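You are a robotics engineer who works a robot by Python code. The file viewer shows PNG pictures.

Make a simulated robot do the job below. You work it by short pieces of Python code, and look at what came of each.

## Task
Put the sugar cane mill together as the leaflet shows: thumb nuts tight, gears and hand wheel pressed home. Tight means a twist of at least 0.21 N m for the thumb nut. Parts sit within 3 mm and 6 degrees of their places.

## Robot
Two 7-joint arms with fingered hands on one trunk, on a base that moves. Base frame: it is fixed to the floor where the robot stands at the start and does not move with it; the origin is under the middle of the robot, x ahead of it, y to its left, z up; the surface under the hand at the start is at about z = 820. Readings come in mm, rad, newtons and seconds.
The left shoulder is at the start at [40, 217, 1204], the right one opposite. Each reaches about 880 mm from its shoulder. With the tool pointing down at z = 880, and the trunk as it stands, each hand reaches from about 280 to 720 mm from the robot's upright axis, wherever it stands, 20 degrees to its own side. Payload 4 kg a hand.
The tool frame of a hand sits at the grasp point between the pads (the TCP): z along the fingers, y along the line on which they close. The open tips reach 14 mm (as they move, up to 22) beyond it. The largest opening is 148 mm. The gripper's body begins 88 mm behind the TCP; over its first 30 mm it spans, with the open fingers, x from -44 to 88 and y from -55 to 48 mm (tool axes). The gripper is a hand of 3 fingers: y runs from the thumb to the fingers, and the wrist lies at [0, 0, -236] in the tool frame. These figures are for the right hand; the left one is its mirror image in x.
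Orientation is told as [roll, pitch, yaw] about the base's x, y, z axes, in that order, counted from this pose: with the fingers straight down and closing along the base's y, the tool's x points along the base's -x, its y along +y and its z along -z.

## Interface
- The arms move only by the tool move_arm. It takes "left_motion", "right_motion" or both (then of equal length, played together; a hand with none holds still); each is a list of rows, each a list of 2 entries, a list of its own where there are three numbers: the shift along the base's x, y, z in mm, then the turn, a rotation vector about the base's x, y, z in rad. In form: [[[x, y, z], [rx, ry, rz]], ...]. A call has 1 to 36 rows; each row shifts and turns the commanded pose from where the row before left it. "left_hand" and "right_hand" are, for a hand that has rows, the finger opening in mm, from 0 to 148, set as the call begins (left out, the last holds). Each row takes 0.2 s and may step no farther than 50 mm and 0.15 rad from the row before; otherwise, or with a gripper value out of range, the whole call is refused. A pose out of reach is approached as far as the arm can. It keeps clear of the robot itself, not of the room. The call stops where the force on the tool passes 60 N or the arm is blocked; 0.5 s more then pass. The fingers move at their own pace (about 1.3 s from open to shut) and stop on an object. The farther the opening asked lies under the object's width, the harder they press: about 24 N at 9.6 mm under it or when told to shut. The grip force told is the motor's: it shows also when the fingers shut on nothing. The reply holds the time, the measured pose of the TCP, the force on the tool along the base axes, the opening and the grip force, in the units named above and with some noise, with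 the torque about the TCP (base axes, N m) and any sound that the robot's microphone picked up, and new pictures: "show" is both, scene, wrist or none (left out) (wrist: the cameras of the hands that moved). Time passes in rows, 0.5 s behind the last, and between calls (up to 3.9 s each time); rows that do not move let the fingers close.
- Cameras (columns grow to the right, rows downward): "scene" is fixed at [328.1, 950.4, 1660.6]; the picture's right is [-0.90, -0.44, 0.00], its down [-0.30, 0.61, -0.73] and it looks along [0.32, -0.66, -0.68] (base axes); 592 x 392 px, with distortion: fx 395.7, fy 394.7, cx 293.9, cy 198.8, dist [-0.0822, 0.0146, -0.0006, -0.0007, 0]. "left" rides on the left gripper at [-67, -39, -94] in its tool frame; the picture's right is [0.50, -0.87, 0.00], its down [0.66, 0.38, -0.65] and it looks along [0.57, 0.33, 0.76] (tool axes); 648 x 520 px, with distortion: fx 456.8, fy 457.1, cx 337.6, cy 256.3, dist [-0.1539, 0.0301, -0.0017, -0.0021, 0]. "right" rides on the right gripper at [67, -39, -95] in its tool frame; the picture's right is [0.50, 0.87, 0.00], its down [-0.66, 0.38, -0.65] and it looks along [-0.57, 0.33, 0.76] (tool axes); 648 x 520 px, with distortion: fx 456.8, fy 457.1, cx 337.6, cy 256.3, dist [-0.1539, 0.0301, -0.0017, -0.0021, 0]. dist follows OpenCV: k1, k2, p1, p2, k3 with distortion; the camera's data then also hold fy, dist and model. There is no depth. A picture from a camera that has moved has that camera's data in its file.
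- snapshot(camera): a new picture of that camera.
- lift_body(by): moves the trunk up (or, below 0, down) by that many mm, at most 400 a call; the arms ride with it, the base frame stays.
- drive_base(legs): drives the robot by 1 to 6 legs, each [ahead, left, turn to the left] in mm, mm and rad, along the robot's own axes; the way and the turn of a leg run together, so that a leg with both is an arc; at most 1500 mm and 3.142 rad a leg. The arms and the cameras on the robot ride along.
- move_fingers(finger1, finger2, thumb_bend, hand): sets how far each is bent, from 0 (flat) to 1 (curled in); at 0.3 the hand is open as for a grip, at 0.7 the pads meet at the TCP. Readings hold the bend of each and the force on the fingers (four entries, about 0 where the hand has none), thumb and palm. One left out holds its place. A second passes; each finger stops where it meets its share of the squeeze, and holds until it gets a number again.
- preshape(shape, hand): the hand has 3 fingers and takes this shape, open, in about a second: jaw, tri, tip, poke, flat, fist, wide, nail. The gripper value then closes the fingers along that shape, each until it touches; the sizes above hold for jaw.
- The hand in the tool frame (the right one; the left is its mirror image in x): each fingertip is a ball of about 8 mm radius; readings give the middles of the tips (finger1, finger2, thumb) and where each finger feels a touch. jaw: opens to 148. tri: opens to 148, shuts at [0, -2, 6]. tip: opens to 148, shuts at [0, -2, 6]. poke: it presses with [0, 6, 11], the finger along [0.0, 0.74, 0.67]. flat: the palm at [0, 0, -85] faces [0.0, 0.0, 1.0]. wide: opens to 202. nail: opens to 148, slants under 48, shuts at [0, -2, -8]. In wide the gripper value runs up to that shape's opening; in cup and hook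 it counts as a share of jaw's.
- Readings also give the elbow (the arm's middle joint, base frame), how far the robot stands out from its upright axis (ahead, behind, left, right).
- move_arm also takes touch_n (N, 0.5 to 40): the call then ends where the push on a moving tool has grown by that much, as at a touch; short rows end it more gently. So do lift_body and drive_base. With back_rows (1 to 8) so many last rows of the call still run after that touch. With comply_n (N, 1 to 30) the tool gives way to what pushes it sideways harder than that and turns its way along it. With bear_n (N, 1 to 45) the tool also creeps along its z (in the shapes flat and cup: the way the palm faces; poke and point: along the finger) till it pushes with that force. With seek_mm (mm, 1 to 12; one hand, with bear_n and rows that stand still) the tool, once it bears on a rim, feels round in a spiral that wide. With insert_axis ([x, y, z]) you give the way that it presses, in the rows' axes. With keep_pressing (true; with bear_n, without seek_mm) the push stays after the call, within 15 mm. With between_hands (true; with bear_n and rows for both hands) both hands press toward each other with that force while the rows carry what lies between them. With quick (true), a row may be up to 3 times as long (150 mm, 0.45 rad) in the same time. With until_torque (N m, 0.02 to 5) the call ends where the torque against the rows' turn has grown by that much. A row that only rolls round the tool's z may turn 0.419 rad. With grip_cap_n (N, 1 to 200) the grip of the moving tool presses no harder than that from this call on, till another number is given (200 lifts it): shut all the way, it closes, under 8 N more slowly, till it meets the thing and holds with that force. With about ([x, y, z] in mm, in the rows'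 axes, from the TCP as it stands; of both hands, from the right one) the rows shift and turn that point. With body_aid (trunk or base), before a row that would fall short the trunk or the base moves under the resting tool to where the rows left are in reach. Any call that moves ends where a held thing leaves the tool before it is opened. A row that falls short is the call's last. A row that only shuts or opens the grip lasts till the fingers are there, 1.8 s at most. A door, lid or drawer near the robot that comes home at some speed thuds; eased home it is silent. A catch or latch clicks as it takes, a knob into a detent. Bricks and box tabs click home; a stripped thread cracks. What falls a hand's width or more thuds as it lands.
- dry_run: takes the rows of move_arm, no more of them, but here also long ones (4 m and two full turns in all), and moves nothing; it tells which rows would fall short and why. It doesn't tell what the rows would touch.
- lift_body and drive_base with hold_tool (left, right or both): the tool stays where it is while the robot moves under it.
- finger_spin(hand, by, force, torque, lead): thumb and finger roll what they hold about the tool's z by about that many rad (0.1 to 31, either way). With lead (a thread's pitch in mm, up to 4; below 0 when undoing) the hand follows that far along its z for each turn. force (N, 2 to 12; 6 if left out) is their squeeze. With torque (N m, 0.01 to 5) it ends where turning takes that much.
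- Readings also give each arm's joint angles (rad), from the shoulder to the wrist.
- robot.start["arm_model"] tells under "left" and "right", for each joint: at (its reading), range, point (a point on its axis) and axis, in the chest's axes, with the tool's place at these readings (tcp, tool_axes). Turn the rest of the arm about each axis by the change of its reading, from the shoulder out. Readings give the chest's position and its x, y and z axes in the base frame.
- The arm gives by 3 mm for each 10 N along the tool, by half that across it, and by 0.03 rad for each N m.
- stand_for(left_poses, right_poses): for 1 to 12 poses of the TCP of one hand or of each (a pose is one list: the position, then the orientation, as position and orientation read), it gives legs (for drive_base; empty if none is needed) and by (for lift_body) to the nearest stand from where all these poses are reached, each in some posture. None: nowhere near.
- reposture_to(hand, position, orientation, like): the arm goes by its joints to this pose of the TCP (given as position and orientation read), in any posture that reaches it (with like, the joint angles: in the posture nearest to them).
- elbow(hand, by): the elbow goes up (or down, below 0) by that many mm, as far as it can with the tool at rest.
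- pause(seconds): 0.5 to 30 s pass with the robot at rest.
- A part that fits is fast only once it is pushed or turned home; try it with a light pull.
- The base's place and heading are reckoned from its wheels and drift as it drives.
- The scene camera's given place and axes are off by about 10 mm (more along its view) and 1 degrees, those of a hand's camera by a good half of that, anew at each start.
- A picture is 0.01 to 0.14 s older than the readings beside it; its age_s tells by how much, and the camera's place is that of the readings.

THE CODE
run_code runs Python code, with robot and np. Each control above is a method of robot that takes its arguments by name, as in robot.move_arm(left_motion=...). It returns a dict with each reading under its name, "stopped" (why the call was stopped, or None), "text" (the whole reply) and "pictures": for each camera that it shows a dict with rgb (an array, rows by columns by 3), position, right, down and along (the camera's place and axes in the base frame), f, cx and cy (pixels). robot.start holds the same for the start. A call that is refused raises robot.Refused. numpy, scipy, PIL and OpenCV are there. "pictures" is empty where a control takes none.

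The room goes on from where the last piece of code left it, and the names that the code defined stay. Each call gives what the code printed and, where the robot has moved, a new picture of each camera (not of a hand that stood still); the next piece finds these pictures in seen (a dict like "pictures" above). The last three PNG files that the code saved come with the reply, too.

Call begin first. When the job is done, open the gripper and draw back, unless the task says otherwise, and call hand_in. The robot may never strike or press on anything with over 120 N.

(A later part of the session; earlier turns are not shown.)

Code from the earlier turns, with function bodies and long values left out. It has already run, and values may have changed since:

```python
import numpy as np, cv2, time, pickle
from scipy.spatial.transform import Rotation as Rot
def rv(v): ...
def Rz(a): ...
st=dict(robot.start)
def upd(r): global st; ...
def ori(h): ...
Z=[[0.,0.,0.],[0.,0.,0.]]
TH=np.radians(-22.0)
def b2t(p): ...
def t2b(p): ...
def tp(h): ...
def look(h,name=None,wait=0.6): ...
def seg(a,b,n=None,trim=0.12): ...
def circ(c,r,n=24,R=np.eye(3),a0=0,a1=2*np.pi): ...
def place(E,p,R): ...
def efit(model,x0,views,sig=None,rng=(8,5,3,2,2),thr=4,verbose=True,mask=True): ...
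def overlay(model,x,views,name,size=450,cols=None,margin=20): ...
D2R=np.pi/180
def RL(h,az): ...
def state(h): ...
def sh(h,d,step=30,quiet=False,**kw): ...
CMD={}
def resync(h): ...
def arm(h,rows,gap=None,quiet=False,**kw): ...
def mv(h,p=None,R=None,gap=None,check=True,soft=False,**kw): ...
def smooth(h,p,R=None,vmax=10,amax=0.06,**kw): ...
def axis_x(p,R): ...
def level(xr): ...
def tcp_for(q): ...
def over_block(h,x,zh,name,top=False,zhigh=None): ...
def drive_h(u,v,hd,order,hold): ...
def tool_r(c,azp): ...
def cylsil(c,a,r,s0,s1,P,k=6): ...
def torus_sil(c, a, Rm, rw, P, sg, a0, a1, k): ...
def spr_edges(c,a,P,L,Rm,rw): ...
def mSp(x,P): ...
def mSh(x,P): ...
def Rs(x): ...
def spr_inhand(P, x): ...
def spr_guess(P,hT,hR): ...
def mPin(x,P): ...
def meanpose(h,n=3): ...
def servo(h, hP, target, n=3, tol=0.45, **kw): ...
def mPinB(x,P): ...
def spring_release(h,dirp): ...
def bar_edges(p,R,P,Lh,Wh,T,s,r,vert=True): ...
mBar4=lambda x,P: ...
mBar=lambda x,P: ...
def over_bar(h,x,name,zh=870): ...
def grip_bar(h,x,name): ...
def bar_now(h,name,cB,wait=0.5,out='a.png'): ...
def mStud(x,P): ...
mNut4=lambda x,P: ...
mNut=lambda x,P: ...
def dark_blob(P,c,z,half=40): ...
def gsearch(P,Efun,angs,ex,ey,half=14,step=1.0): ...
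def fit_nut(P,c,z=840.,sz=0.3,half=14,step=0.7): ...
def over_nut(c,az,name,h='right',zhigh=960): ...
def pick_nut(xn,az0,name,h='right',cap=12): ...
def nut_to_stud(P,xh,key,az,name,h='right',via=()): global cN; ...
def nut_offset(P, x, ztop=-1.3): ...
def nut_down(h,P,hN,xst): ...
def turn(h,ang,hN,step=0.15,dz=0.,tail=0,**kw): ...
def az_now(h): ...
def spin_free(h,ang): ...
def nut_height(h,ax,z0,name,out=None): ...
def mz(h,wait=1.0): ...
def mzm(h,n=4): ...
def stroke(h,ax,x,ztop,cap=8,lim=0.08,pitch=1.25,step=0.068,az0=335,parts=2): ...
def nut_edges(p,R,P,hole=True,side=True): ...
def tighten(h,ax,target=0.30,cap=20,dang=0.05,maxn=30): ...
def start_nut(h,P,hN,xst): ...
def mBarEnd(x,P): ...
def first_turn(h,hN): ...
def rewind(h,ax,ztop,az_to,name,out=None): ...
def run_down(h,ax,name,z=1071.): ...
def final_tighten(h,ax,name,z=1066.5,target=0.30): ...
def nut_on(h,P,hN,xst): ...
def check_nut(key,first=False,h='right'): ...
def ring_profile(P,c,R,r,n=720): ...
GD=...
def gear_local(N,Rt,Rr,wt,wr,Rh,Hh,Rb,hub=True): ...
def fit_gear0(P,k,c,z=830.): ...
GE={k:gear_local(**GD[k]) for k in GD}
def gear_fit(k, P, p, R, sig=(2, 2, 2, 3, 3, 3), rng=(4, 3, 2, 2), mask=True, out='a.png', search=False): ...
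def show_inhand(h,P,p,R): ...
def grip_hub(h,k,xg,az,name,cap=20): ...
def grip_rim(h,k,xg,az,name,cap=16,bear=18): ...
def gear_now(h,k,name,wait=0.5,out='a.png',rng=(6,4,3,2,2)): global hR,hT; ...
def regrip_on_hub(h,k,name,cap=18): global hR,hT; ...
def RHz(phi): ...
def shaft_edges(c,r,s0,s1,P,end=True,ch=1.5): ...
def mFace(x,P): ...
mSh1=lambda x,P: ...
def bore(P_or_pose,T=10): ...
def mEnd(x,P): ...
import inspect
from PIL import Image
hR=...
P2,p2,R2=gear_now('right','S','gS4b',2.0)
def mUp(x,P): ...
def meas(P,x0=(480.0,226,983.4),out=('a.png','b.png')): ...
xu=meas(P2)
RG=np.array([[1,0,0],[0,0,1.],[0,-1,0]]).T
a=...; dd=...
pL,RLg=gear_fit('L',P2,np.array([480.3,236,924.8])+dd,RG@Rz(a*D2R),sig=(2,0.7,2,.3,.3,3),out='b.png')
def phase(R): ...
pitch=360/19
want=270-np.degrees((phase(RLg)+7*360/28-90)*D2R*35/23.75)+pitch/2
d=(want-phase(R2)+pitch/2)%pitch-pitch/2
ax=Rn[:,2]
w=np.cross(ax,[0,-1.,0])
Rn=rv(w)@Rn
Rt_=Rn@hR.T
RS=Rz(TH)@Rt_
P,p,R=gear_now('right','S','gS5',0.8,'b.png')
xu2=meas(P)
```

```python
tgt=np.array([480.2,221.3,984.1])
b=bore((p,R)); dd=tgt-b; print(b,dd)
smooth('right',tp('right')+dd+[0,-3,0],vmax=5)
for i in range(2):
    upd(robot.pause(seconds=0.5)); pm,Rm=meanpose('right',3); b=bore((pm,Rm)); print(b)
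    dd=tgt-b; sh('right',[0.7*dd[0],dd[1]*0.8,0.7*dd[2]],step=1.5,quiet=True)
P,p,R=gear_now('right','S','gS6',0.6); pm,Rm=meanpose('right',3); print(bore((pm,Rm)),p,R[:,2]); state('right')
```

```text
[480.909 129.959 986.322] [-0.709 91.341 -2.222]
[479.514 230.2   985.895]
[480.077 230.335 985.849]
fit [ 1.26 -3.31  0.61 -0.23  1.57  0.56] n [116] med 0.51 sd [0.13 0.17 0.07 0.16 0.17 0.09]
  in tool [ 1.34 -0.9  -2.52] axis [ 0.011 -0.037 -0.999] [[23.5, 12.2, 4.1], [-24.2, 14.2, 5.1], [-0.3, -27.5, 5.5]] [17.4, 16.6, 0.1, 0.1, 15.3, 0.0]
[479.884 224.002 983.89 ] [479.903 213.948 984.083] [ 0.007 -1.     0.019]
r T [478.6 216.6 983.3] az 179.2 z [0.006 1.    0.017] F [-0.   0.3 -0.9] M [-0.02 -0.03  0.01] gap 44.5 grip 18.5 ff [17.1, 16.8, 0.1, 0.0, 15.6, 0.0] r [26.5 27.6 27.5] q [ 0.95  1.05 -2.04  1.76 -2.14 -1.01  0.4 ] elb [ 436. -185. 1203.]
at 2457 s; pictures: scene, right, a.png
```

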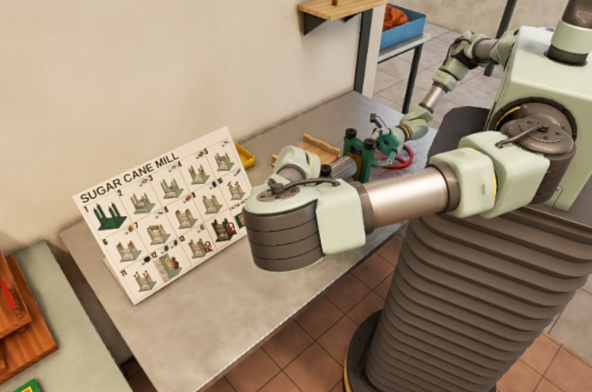

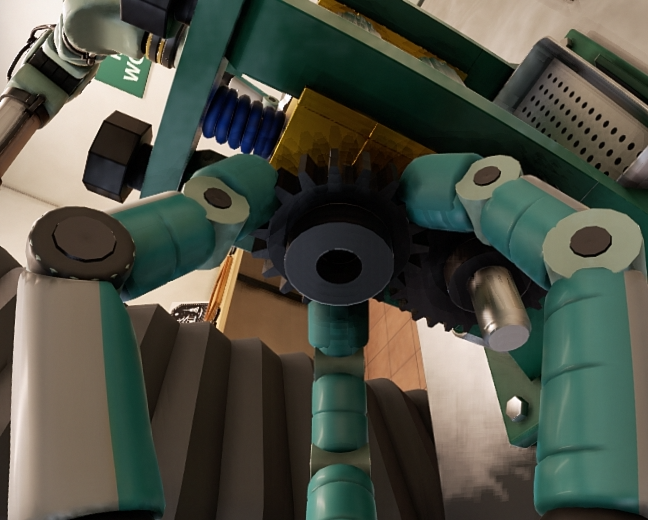

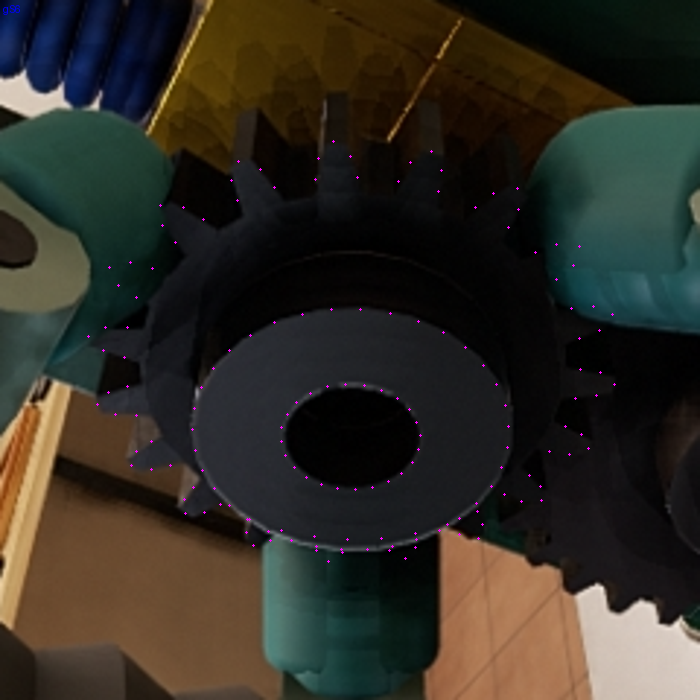

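```python
r=sh('right',[0,9,0],step=0.8,touch_n=5); print(r.get('heard'))
P,p,R=gear_now('right','S','gS7',0.5); pm,Rm=meanpose('right',3); print(bore((pm,Rm)),p,R[:,2]); state('right')
```

```text
r T [481.7 222.8 983.3] az 179.2 z [0.006 1.    0.017] F [-0.5  1.3 -1.4] M [0.01 0.02 0.01] gap 43.8 grip 18.0 ff [16.2, 16.4, 0.0, 0.0, 14.5, 0.0] r [26.5 27.6 27.5] q [ 0.95  1.03 -2.04  1.76 -2.13 -1.    0.39] elb [ 438. -183. 1201.]
    {'right_touch': [[19.8, 10.0, 4.6], [-20.2, 11.3, 5.3], [-0.1, -23.7, 4.3]], 'stops so far': 1}
None
fit [-1.47  1.8   0.42 -0.03  0.13 -0.69] n [123] med 0.49 sd [0.12 0.17 0.07 0.16 0.17 0.09]
  in tool [-0.16 -1.21 -0.72] axis [ 0.011 -0.039 -0.999] [[23.5, 12.2, 4.1], [-24.4, 12.9, 5.2], [-0.3, -27.5, 5.5]] [15.9, 16.5, 0.0, 0.1, 14.5, 0.0]
[481.684 232.125 984.19 ] [481.638 222.151 984.406] [ 0.007 -1.     0.022]
r T [481.9 222.8 983.2] az 179.2 z [0.006 1.    0.017] F [-0.6 -0.9 -1.4] M [0.01 0.01 0.01] gap 43.7 grip 17.4 ff [16.1, 16.4, 0.1, 0.0, 14.6, 0.1] r [26.5 27.6 27.5] q [ 0.95  1.03 -2.03  1.76 -2.13 -1.    0.39] elb [ 438. -183. 1201.]
at 2461 s; pictures: scene, right, a.png
```

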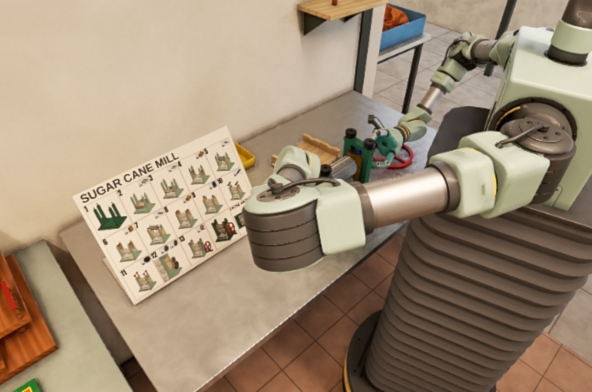

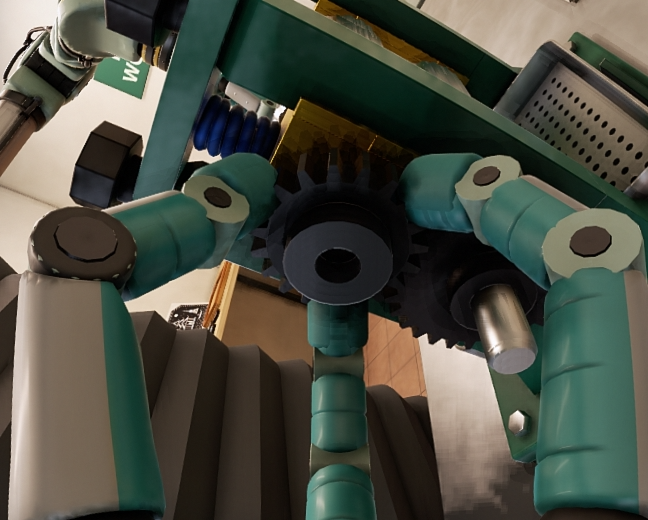

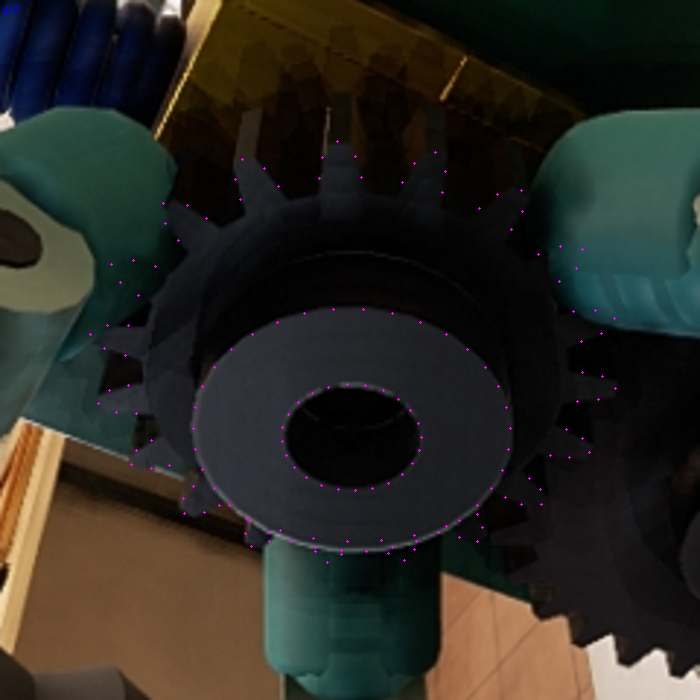

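```python
r=sh('right',[-0.7,13,0],step=0.8,touch_n=5); print(r.get('heard'))
P,p,R=gear_now('right','S','gS8',0.5); pm,Rm=meanpose('right',3); print(bore((pm,Rm)),p,R[:,2]); state('right')
```

```text
r T [481.4 235.  983.6] az 179.3 z [0.004 1.    0.017] F [-1.4 -2.7 -3.4] M [-0.02  0.01  0.07] gap 43.3 grip 18.2 ff [17.6, 20.4, 0.0, 0.0, 14.3, 0.0] r [26.5 27.9 27.5] q [ 0.98  1.01 -2.06  1.77 -2.09 -0.98  0.35] elb [ 444. -181. 1196.]
    {'right_touch': [[19.8, 11.2, 4.8], [-20.0, 12.2, 5.9], [0.4, -22.0, 5.0]], 'stops so far': 1, 'stopped in row 17 (right hand)': "the force on the tool changed by as much as was asked; the commanded pose now lies on the row's line, as far along as the tool got"}
None
fit [ 0.02 -0.22 -0.33  0.16  0.35  0.77] n [111] med 0.56 sd [0.14 0.19 0.08 0.18 0.2  0.1 ]
  in tool [-0.12 -0.89 -0.94] axis [ 0.016 -0.044 -0.999] [[23.5, 12.2, 4.1], [-24.0, 14.2, 5.2], [-0.3, -27.5, 5.5]] [17.6, 19.9, 0.0, 0.1, 14.5, 0.0]
[481.219 243.955 984.217] [481.334 234.021 984.479] [ 0.014 -1.     0.026]
r T [481.5 234.9 983.6] az 179.3 z [0.004 1.    0.017] F [-1.8 -2.6 -3.1] M [-0.03  0.01  0.06] gap 43.3 grip 18.1 ff [17.5, 19.8, 0.1, 0.0, 14.4, 0.0] r [26.5 27.9 27.5] q [ 0.98  1.01 -2.06  1.77 -2.09 -0.98  0.35] elb [ 445. -177. 1200.]
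at 2468 s; pictures: scene, right, a.png
```

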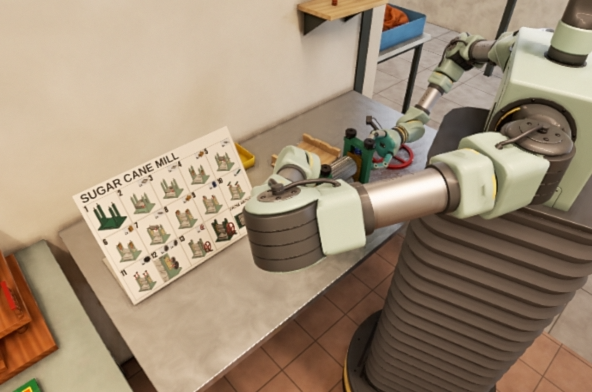

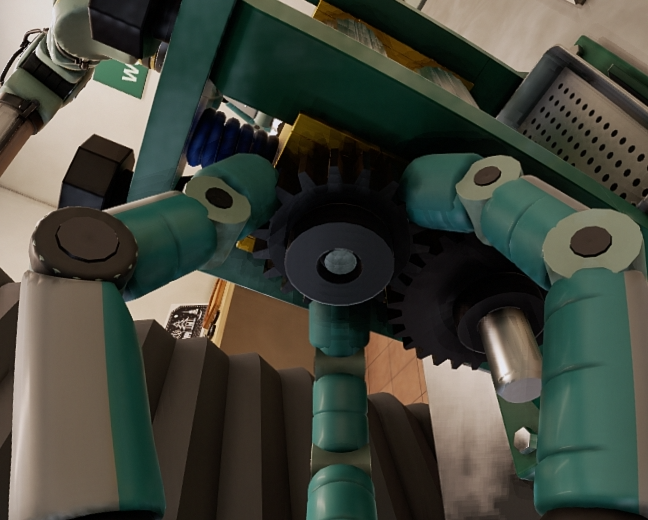

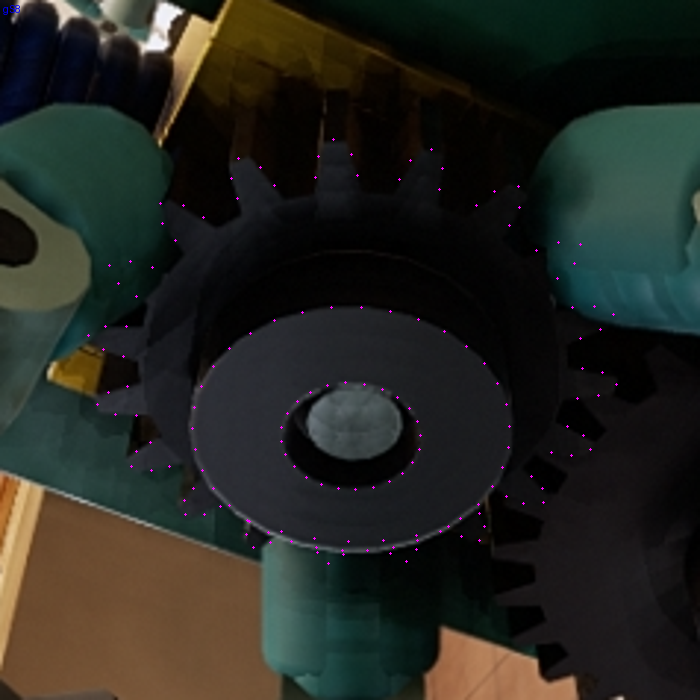

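```python
r=arm('right',[Z,Z,Z],gap=54,quiet=True); print(r.get('heard')); resync('right')
sh('right',[0,-34,0],step=3)
r=arm('right',[Z]*5,gap=8,quiet=True); 
mv('right',(480.3,202,984.0),Rz(TH)@RHz(63),step=2); state('right')
P=look('right','gS9',0.5)
pS,RSg=gear_fit('S',P,p,R,sig=(1.5,2,1.5,2,2,3),rng=(6,4,3,2,2),out='b.png'); print(pS,RSg[:,2])
```

```text
None
r T [480.5 199.3 982.9] az 179.2 z [0.006 1.    0.017] F [-0.8 -0.9  0. ] M [ 0.01  0.03 -0.01] gap 54.7 grip 0.0 ff [0.1, 0.1, 0.1, 0.0, 0.0, 0.0] r [34.7 35.  33.7] q [ 0.98  1.07 -2.09  1.75 -2.13 -1.06  0.42] elb [ 434. -194. 1209.]
    {'stops so far': 1}
r T [481.1 202.9 982.9] az 179.6 z [ 0.008  1.    -0.002] F [ 0.9  0.9 -0.5] M [0.01 0.03 0.01] gap 8.2 grip 0.0 ff [0.0, 0.0, 0.0, 0.1, 0.1, 0.0] r [12.6 11.3 11.8] q [ 0.99  1.08 -2.09  1.77 -2.14 -1.02  0.41] elb [ 434. -194. 1211.]
fit [ 1.9  -3.05  1.15 -4.45 -4.    1.06] n [29] med 0.45 sd [0.34 0.6  0.16 0.45 0.37 0.23]
[483.23  230.966 985.628] [-0.083 -0.996 -0.012]
at 2476 s; pictures: scene, right, b.png
```

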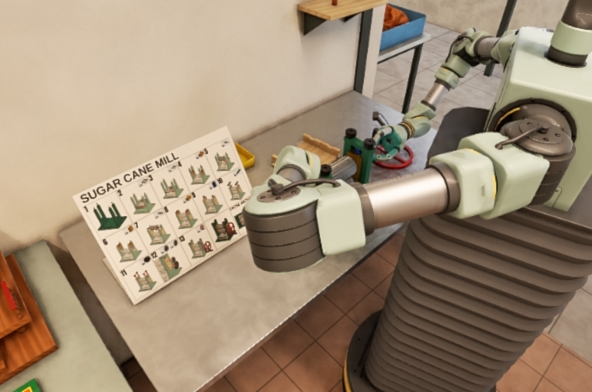

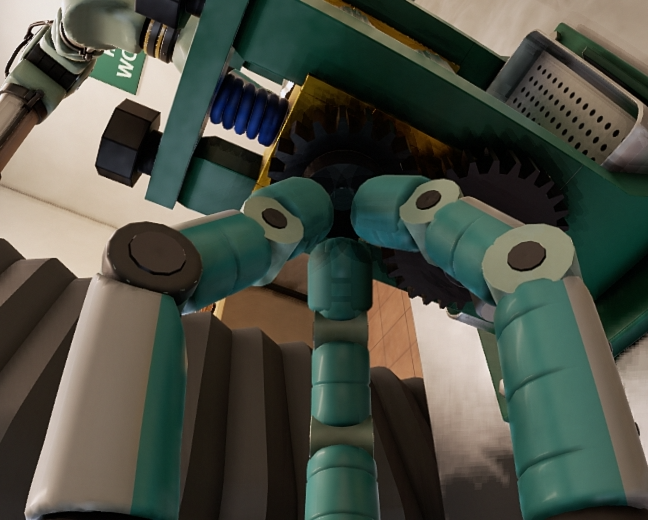

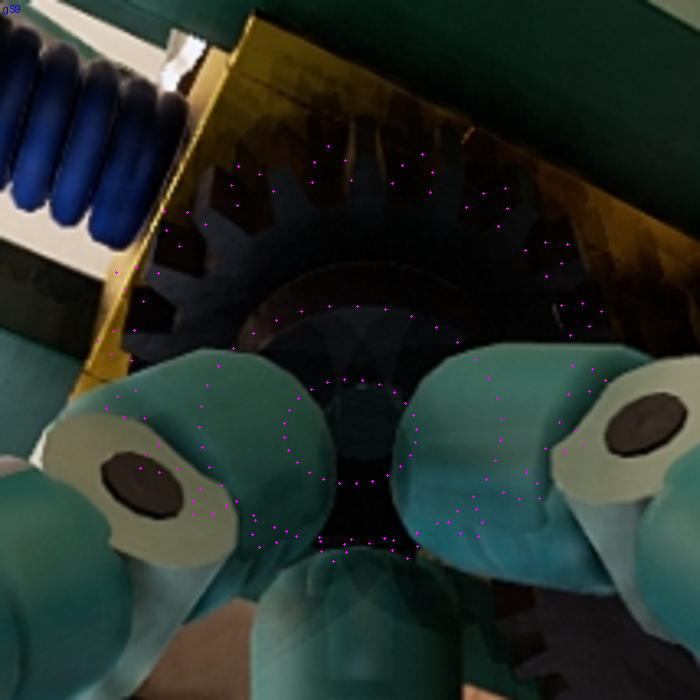

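```python
mv('right',(480.3,185,975),gap=110,step=4)
P=look('right','gS10',0.8)
def both(P,out='a.png'):
    res={}
    for k,c in (('S',[480.3,234.5,984.]),('L',[480.4,235.6,925.2])):
        N=GD[k]['N']; c=np.array(c)
        s,dd,a=gsearch(P,lambda a:place(GE[k],c,RG@Rz(a*D2R)),np.arange(0,360/N,0.75),RG[:,0],RG[:,1],4,0.5)
        res[k]=gear_fit(k,P,c+dd,RG@Rz(a*D2R),sig=(2,2,2,1,1,3),out=None)
        print(k,res[k][0],res[k][1][:,2],phase(res[k][1])%(360/N))
    overlay(lambda y,P:np.vstack([place(GE[k],*res[k]) for k in 'SL']),np.zeros(1),[P],out,900,margin=20)
    w=270-(phase(res['L'][1])%(360/28)+7*360/28-90)*35/23.75+pitch/2
    print('phase error',(w-phase(res['S'][1])+pitch/2)%pitch-pitch/2)
    return res
res=both(P)
im=np.clip((P['rgb']/255.)**0.5*255,0,255).astype(np.uint8)
Image.fromarray(im[60:330,230:600]).resize((1110,810),Image.BICUBIC).save('b.png')
```

```text
fit [ 1.36 -2.84  0.57 -0.29  0.33  0.15] n [146] med 0.48 sd [0.13 0.25 0.06 0.23 0.22 0.09]
S [480.663 231.655 983.566] [ 0.005 -1.     0.006] 9.150397094878588
fit [ 0.14  0.22 -0.49 -0.08  0.16  0.11] n [160] med 0.25 sd [0.11 0.22 0.14 0.13 0.13 0.07]
L [480.041 235.818 924.711] [ 0.003 -1.     0.001] 1.613906209531014
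phase error 2.681741122654657
at 2478 s; pictures: scene, right, a.png, b.png
```

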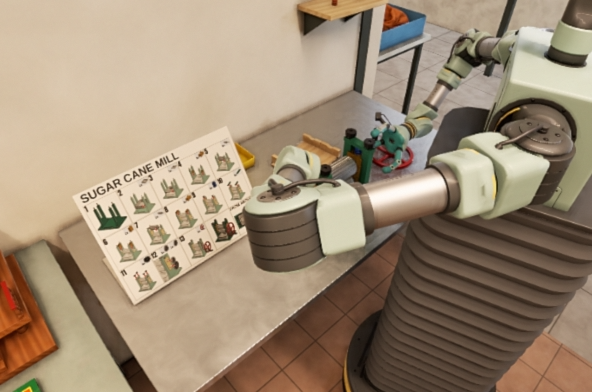

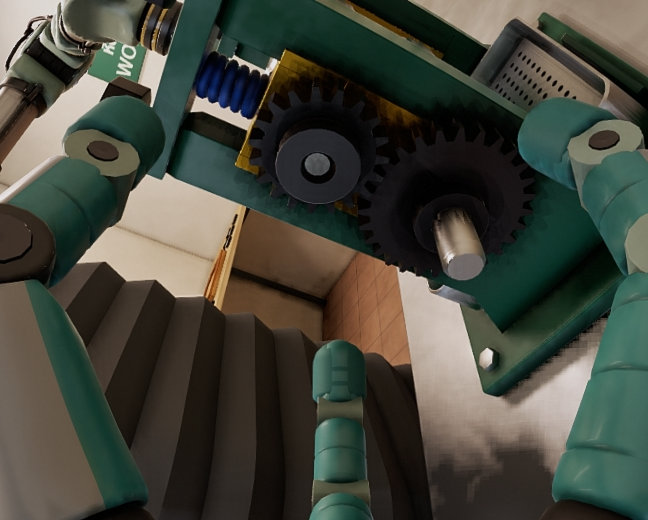

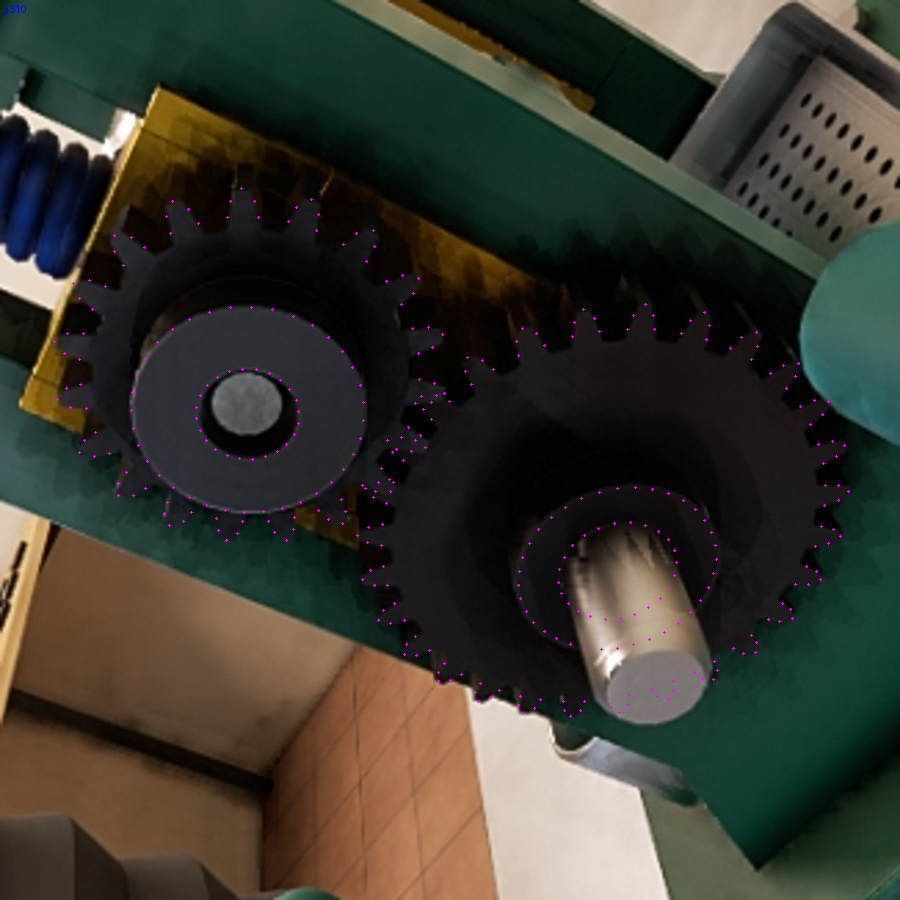

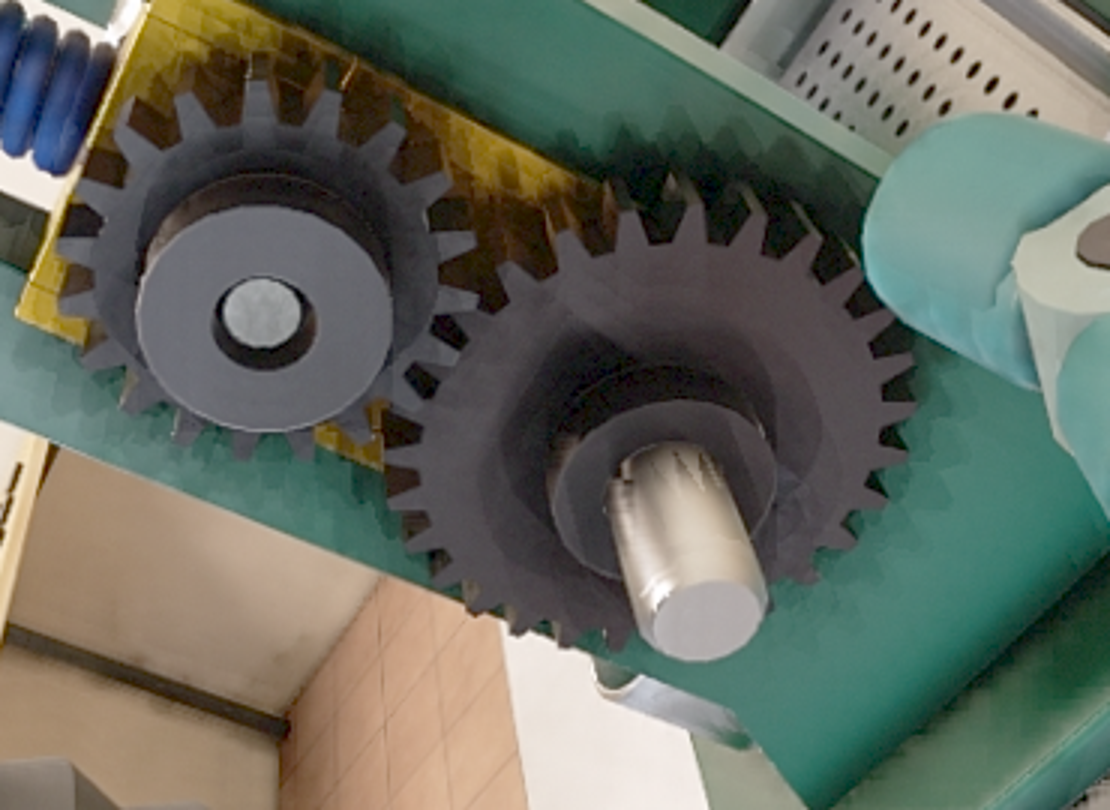

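```python
arm('right',[Z]*6,gap=8,quiet=True)
mv('right',(480.5,200,983.6),step=3); state('right')
r=sh('right',[0,18,0],step=0.8,touch_n=6); print('heard',r.get('heard'))
for f in (10,20,30):
    r=arm('right',[Z]*10,bear_n=f,quiet=True); state('right'); print(f,'heard',r.get('heard'),r['stopped'])
resync('right')
sh('right',[0,-30,0],step=3)
```

```text
r T [480.2 200.5 983.8] az 179.6 z [0.007 1.    0.   ] F [-0.2  0.1  0.4] M [ 0.03  0.01 -0.01] gap 8.0 grip 0.0 ff [0.1, 0.0, 0.1, 0.0, 0.0, 0.0] r [12.1 12.4 11.2] q [ 0.99  1.08 -2.08  1.77 -2.15 -1.03  0.42] elb [ 433. -197. 1210.]
r T [480. 212. 982.] az 179.6 z [0.006 1.    0.002] F [-0.6 -4.4  0.8] M [0.04 0.02 0.01] gap 7.3 grip 0.1 ff [2.0, 0.8, 0.0, 0.0, 1.1, 0.1] r [12.1 12.7 11.1] q [ 0.98  1.06 -2.07  1.77 -2.13 -1.    0.39] elb [ 439. -190. 1208.]
    {'right_touch': [[7.9, 6.1, 15.4], [-9.8, 4.5, 14.9], [-3.6, -12.4, 14.9]], 'heard': 'snap', 'stops so far': 1, 'stopped in row 22 (right hand)': "the force on the tool changed by as much as was asked; the commanded pose now lies on the row's line, as far along as the tool got"}
heard snap
r T [479.9 212.  981.9] az 179.6 z [0.006 1.    0.002] F [-2.3 -9.8  1.8] M [ 0.12 -0.03  0.05] gap 7.0 grip 0.0 ff [0.1, 2.9, 0.0, 0.1, 7.7, 0.1] r [12.1 11.5 11.1] q [ 0.98  1.05 -2.07  1.77 -2.13 -1.    0.39] elb [ 439. -190. 1206.]
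10 heard None None
r T [479.9 212.2 981.7] az 179.6 z [0.005 1.    0.003] F [ -2.5 -19.6   3.5] M [ 0.15 -0.02  0.09] gap 7.5 grip 0.1 ff [1.0, 8.6, 0.0, 0.1, 11.2, 0.0] r [12.1 11.5 11.1] q [ 0.98  1.05 -2.07  1.77 -2.13 -0.99  0.39] elb [ 438. -183. 1206.]
20 heard None None
r T [480.1 215.5 984.5] az 179.1 z [0.01  1.    0.012] F [ -0.3 -25.2   9. ] M [ 0.32  0.02 -0.01] gap 12.5 grip 5.5 ff [0.0, 0.1, 0.0, 0.1, 21.2, 0.0] r [6.7 6.4 9.7] q [ 0.98  1.04 -2.06  1.77 -2.13 -0.99  0.38] elb [ 439. -185. 1206.]
30 heard None None
r T [481.4 212.7 984.9] az 179.9 z [0.002 1.    0.   ] F [-0.1 -3.8 -1.3] M [ 0.01  0.   -0.01] gap 6.6 grip 0.1 ff [0.7, 0.6, 0.1, 0.0, 2.1, 0.0] r [9.7 9.4 9.5] q [ 0.98  1.06 -2.06  1.77 -2.14 -1.    0.4 ] elb [ 438. -188. 1206.]
    {'right_touch': [[7.1, 4.0, 14.9], [-7.3, 3.7, 14.4], [-0.8, -10.6, 15.8]], 'stops so far': 1, 'stopped in row 6 (right hand)': 'the held thing left the tool; the commanded pose is now the measured one'}
at 2496 s; pictures: scene, right
```

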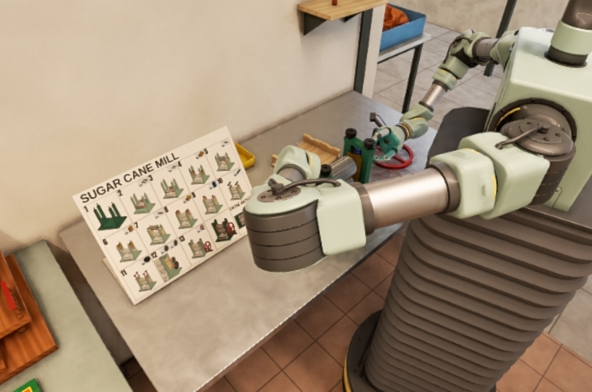

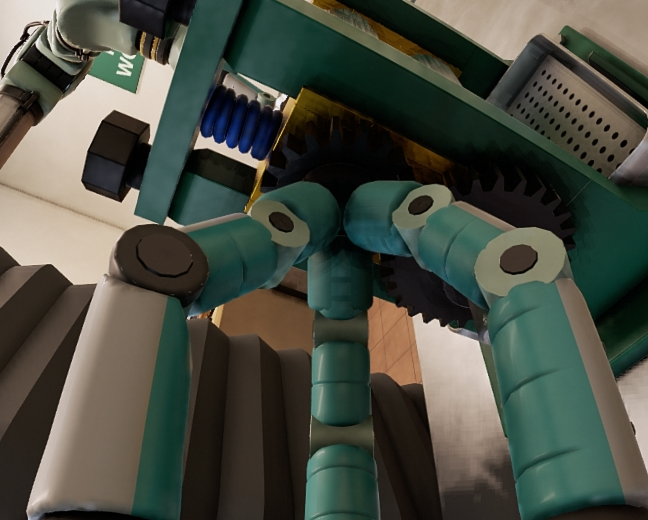

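```python
resync('right'); sh('right',[0,-20,0],step=3)
mv('right',(480.3,180,975),gap=110,step=4)
P=look('right','gS11',0.8)
res=both(P)
im=np.clip((P['rgb']/255.)**0.5*255,0,255).astype(np.uint8)
Image.fromarray(im[40:330,200:600]).resize((1200,870),Image.BICUBIC).save('b.png')
```

```text
r T [480.5 194.1 983.8] az 180.0 z [0.    1.    0.001] F [0.7 0.2 0.7] M [ 0.01 -0.02  0.  ] gap 6.6 grip 0.1 ff [0.0, 0.0, 0.0, 0.0, 0.0, 0.0] r [11.3 12.9 12. ] q [ 0.98  1.09 -2.08  1.76 -2.17 -1.04  0.44] elb [ 430. -199. 1213.]
    {'stops so far': 1}
fit [ 0.08 -0.03 -0.02  0.28 -0.03 -0.19] n [152] med 0.38 sd [0.13 0.26 0.06 0.22 0.22 0.09]
S [480.875 234.471 983.482] [ 0.    -1.    -0.005] 10.310321822385909
fit [-0.21  0.66 -0.49  0.    0.05  0.02] n [163] med 0.23 sd [0.11 0.22 0.13 0.13 0.14 0.07]
L [480.189 236.263 924.211] [ 0.001 -1.    -0.   ] 1.517101505591359
phase error 1.6644759588478877
at 2500 s; pictures: scene, right, a.png, b.png
```

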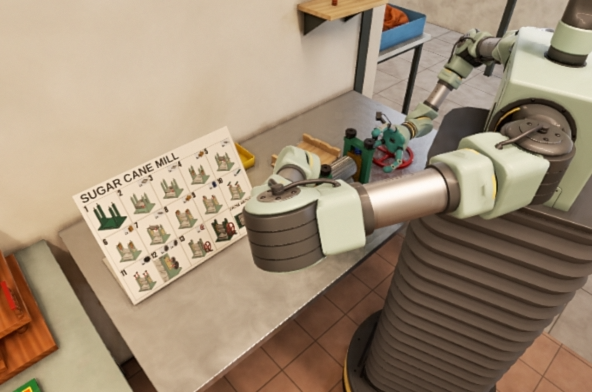

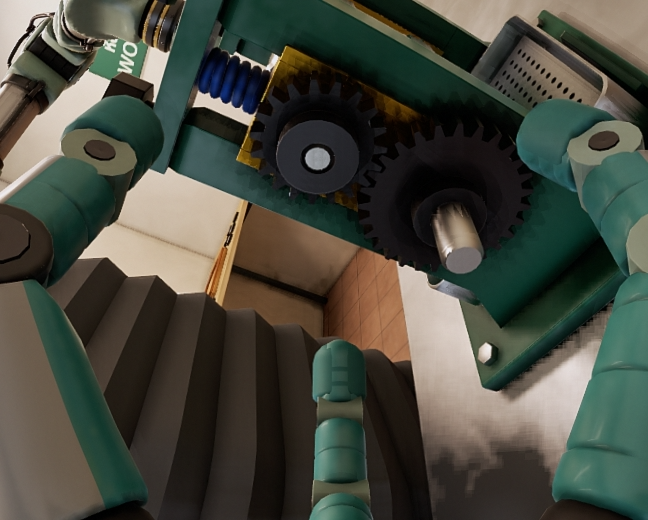

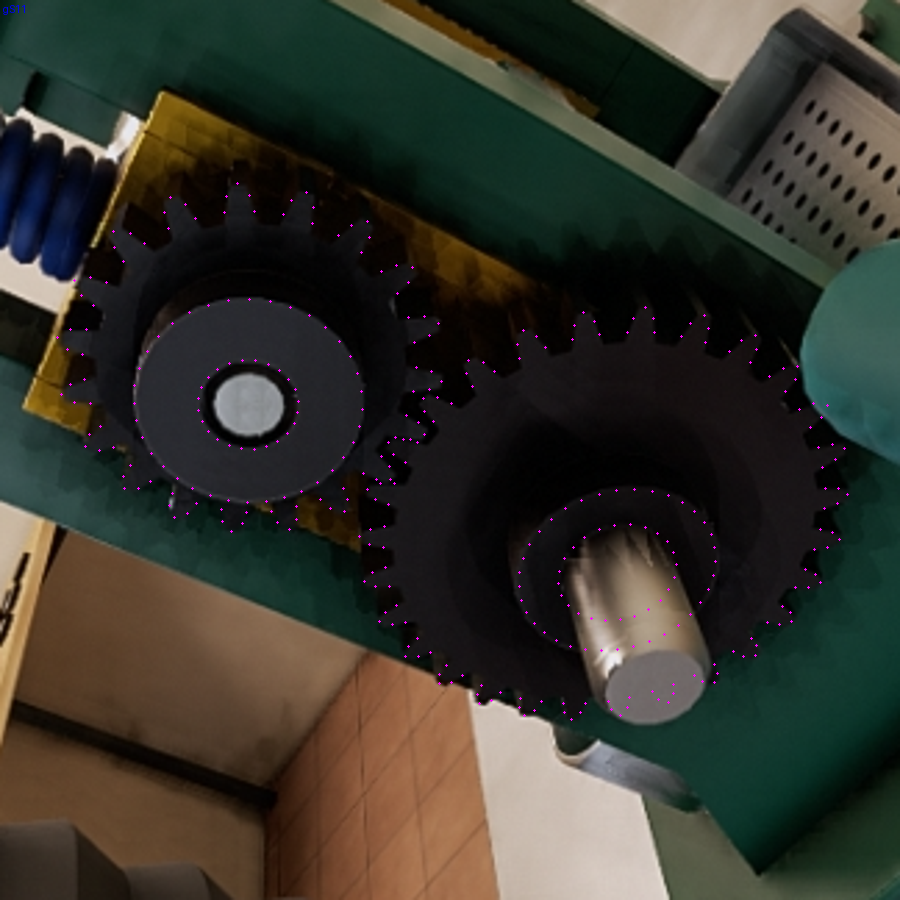

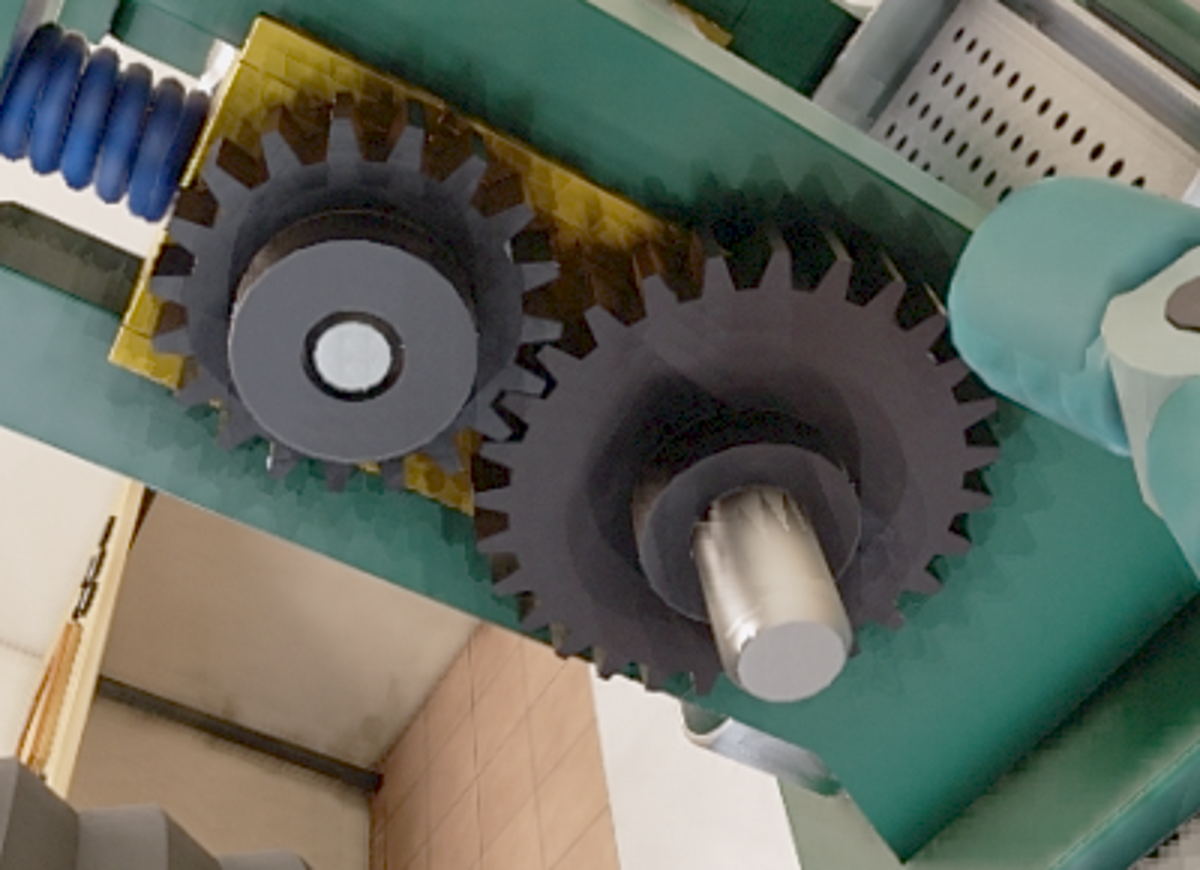

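```python
smooth('right',(480,110,985),vmax=12)
smooth('right',(505,50,985),RL('right',150),vmax=15,amax=0.1)
smooth('right',(547,-26,935),RL('right',165),vmax=12)
Pw=[look('right','w0',0.6)]; state('right')
smooth('right',(547,-26,935),RL('right',225),amax=0.1); Pw.append(look('right','w1',0.6)); state('right')
smooth('right',(547,-26,935),RL('right',285),amax=0.1); Pw.append(look('right','w2',0.6)); state('right')
Image.fromarray(np.hstack([P['rgb'] for P in Pw[:2]])).save('a.png')
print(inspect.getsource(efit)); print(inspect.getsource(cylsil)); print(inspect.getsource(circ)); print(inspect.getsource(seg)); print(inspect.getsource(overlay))
```

```text
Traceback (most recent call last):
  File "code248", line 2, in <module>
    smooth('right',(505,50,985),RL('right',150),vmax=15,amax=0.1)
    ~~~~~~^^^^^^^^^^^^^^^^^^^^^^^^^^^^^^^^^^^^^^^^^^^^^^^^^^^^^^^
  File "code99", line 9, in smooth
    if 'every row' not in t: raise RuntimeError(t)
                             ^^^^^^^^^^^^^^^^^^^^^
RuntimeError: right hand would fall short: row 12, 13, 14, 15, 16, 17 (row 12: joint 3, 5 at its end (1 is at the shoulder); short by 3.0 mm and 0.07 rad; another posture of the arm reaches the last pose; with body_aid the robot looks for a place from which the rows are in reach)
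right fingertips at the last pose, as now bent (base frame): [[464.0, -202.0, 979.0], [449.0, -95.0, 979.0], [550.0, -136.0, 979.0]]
at 2503 s; pictures: scene, right
```

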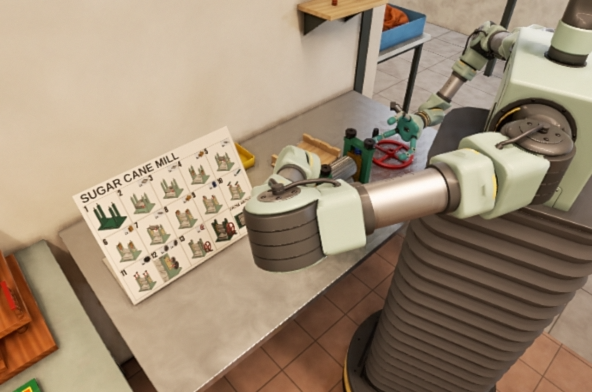

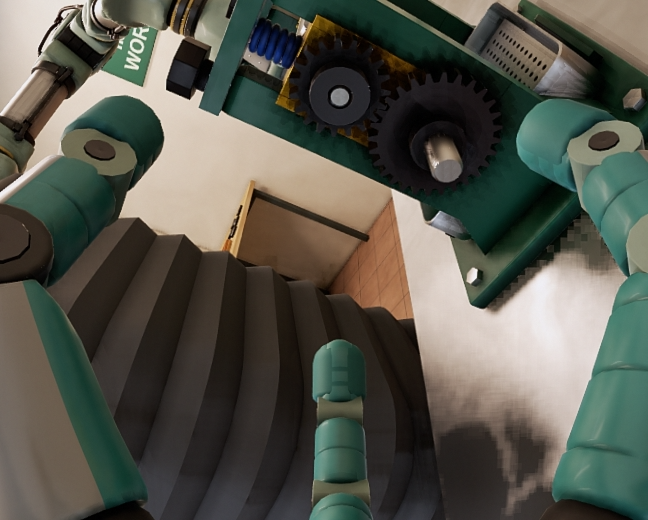

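```python
state('right')
def rows_for(p0,Ra,p,R,vmax=10,amax=0.06):
    d=t2b(np.array(p,float))-p0; w=Rot.from_matrix(R@Ra.T).as_rotvec()
    n=int(min(36,max(3,np.ceil(max(np.linalg.norm(d)/vmax,np.linalg.norm(w)/amax)*1.35)+1)))
    f=np.minimum(1,np.minimum(np.arange(n)+.5,n-np.arange(n)-.5)/(0.25*n)); f/=f.sum()
    return [[list(map(float,d*k)),list(map(float,w*k))] for k in f]
for p,az,am in [((500,70,985),150,0.07),((500,70,985),180,0.07),((520,60,960),180,0.07),((520,60,960),210,0.07),((540,40,960),180,0.07)]:
    t=robot.dry_run(right_motion=rows_for(*CMD['right'],p,RL('right',az),10,am))['text']; print(p,az,t[:140])
print(robot.start['arm_model']['right'] if False else [ (j['range']) for j in robot.start['arm_model']['right']['joints']] if 'joints' in robot.start['arm_model']['right'] else robot.start['arm_model']['right'])
```

```text
r T [481.2 111.  984.6] az 179.8 z [0.002 1.    0.001] F [ 1.1 -0.1  0.3] M [0.01 0.   0.02] gap 107.7 grip 0.0 ff [0.0, 0.1, 0.1, 0.0, 0.0, 0.1] r [62.3 62.6 63.3] q [ 0.96  1.22 -2.1   1.66 -2.23 -1.28  0.63] elb [ 404. -231. 1235.]
(500, 70, 985) 150 right hand would fall short: row 17, 18 (row 17: joint 3, 5 at its end (1 is at the shoulder); short by 2.0 mm and 0.07 rad; another posture
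(500, 70, 985) 180 right hand would fall short: row 14, 15, 16, 17, 18, 19, 20, 21, 22, 23, 24, 25, 26 (row 14: joint 3, 5 at its end (1 is at the shoulder); s
(520, 60, 960) 180 right hand would fall short: row 15, 16, 17, 18, 19, 20, 21, 22, 23, 24, 25, 26 (row 15: joint 3, 5 at its end (1 is at the shoulder); short
(520, 60, 960) 210 right hand would fall short: row 13, 14, 15, 16, 17, 18, 19, 20, 21, 22, 23, 24, 25 (row 13: joint 3, 5 at its end (1 is at the shoulder); s
(540, 40, 960) 180 right hand would fall short: row 14, 15, 16, 17, 18, 19, 20, 21, 22, 23, 24, 25, 26, 27 (row 14: joint 3, 5 at its end (1 is at the shoulder
{'at': [2.08619, 0.56461, -1.4844, 1.7483, -1.91777, 2.3157, 1.98985], 'range': [[-1.15192, 2.96706], [-0.40143, 2.56563], [-2.56563, 2.56563], [0.03491, 2.51327], [-2.86234, 2.86234], [-2.86234, 2.86234], [-3.00197, 3.00197]], 'point': [[35.1, -146.7, 0.9], [35.1, -216.9, 0.9], [115.5, -275.5, 46.9], [315.6, -387.0, 164.3], [364.7, -316.4, 201.6], [418.3, -142.1, 250.8], [418.7, -142.1, 195.8]], 'axis': [[0.0, -1.0, -0.0002], [0.4965, 0.0002, -0.8681], [0.7333, -0.5352, 0.4193], [-0.5347, -0.0731, 0.8419], [0.2839, 0.9228, 0.2604], [-0.3487, 0.7911, -0.5026], [0.0073, 0.0002, -1.0]], 'slides': [False, False, False, False, False, False, False], 'tcp': [420.1, -142.0, 15.1], 'tool_axes': [[-1.0, 0.0, -0.0073], [0.0, 1.0, 0.0002], [0.0073, 0.0002, -1.0]]}
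at 2503 s; pictures: scene
```

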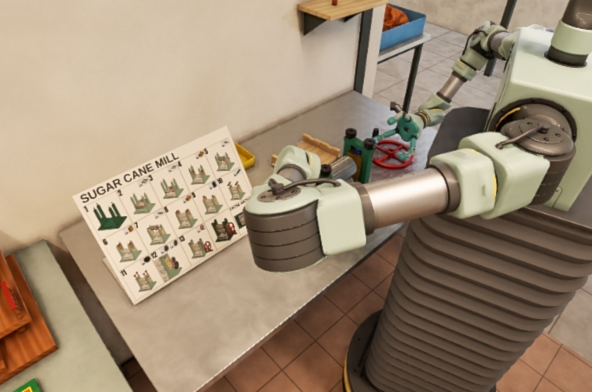

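```python
print([k for k in st.keys() if 'chest' in k or 'joint' in k])
AM=robot.start['arm_model']['right']
def chest():
    ks=[k for k in st if 'chest' in k]
    return {k:st[k] for k in ks}
print(chest())
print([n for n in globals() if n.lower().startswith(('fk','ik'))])
```

```text
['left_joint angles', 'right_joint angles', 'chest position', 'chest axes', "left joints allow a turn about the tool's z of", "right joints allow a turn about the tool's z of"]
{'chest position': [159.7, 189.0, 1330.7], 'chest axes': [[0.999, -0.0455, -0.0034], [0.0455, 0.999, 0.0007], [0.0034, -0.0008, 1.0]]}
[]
at 2503 s; pictures: none, as the robot has not moved
```

```python
def FK(q,h='right'):
    A=robot.start['arm_model'][h]; Rm=np.eye(3); t=np.zeros(3); pts=[]
    for i in range(7):
        pt=np.array(A['point'][i]); ax=np.array(A['axis'][i]); ax/=np.linalg.norm(ax)
        pts.append(Rm@pt+t)
        Ri=rv(ax*(q[i]-A['at'][i])); t=Rm@(pt-Ri@pt)+t; Rm=Rm@Ri
    C=np.array(st['chest axes']).T; c=np.array(st['chest position'])
    Rt=Rot.from_matrix(C@Rm@np.array(A['tool_axes']).T).as_matrix()
    return b2t(C@(Rm@np.array(A['tcp'])+t)+c), Rt, [b2t(C@x+c) for x in pts]
q0=np.array(st['right_joint angles']); p,R,pts=FK(q0); print(p,tp('right'),np.abs(R-ori('right')).max())
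q1=np.array([1.36,1.25,-2.0,2.1,-2.3,1.35,0.3])
from scipy.optimize import least_squares
def IK(p,R,qs,wq=3.0,h='right'):
    rg=np.array(robot.start['arm_model'][h]['range'])
    f=lambda q:(lambda a:np.r_[a[0]-p,200*Rot.from_matrix(a[1]@R.T).as_rotvec(),wq*(q-qs)])(FK(q,h))
    s=least_squares(f,np.clip(qs,rg[:,0]+.02,rg[:,1]-.02),bounds=(rg[:,0]+.01,rg[:,1]-.01)); return s.x,np.linalg.norm(s.fun[:6])
q1,e=IK(np.array([520,20,1000.]),RL('right',160),q1); print(q1,e)
for s in np.linspace(0,1,11):
    p,R,pts=FK(q0+s*(q1-q0)); print(round(s,1),p.round(0),(Rz(-TH)@R)[:,2].round(2),pts[3].round(0),pts[5].round(0))
```

```text
[476.575 111.078 986.812] [481.195 110.959 984.6  ] 0.004344788623618423
[ 1.565  1.261 -1.924  2.206 -2.239  1.53   0.177] 0.017409952189823927
0.0 [477. 111. 987.] [0. 1. 0.] [ 402. -233. 1233.] [ 476. -125.  986.]
0.1 [516. 127. 975.] [ 0.11  0.99 -0.13] [ 407. -231. 1241.] [ 490. -105. 1006.]
0.2 [548. 136. 964.] [ 0.19  0.94 -0.27] [ 412. -230. 1249.] [ 502.  -86. 1028.]
0.3 [572. 138. 954.] [ 0.25  0.88 -0.41] [ 415. -230. 1258.] [ 512.  -68. 1051.]
0.4 [588. 134. 947.] [ 0.29  0.79 -0.55] [ 419. -229. 1266.] [ 521.  -52. 1076.]
0.5 [595. 124. 943.] [ 0.29  0.68 -0.67] [ 421. -229. 1275.] [ 526.  -36. 1102.]
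0.6 [594. 109. 944.] [ 0.27  0.56 -0.78] [ 424. -228. 1284.] [ 530.  -22. 1128.]
0.7 [585.  91. 949.] [ 0.23  0.43 -0.87] [ 425. -228. 1293.] [ 531.  -10. 1155.]
0.8 [570.  69. 960.] [ 0.17  0.29 -0.94] [ 426. -228. 1302.] [ 530.    2. 1182.]
0.9 [547.  45. 977.] [ 0.09  0.14 -0.99] [ 427. -229. 1311.] [ 526.   12. 1209.]
1.0 [ 520.   20. 1000.] [ 0.  0. -1.] [ 427. -229. 1320.] [ 520.   20. 1236.]
at 2503 s; pictures: none, as the robot has not moved
```

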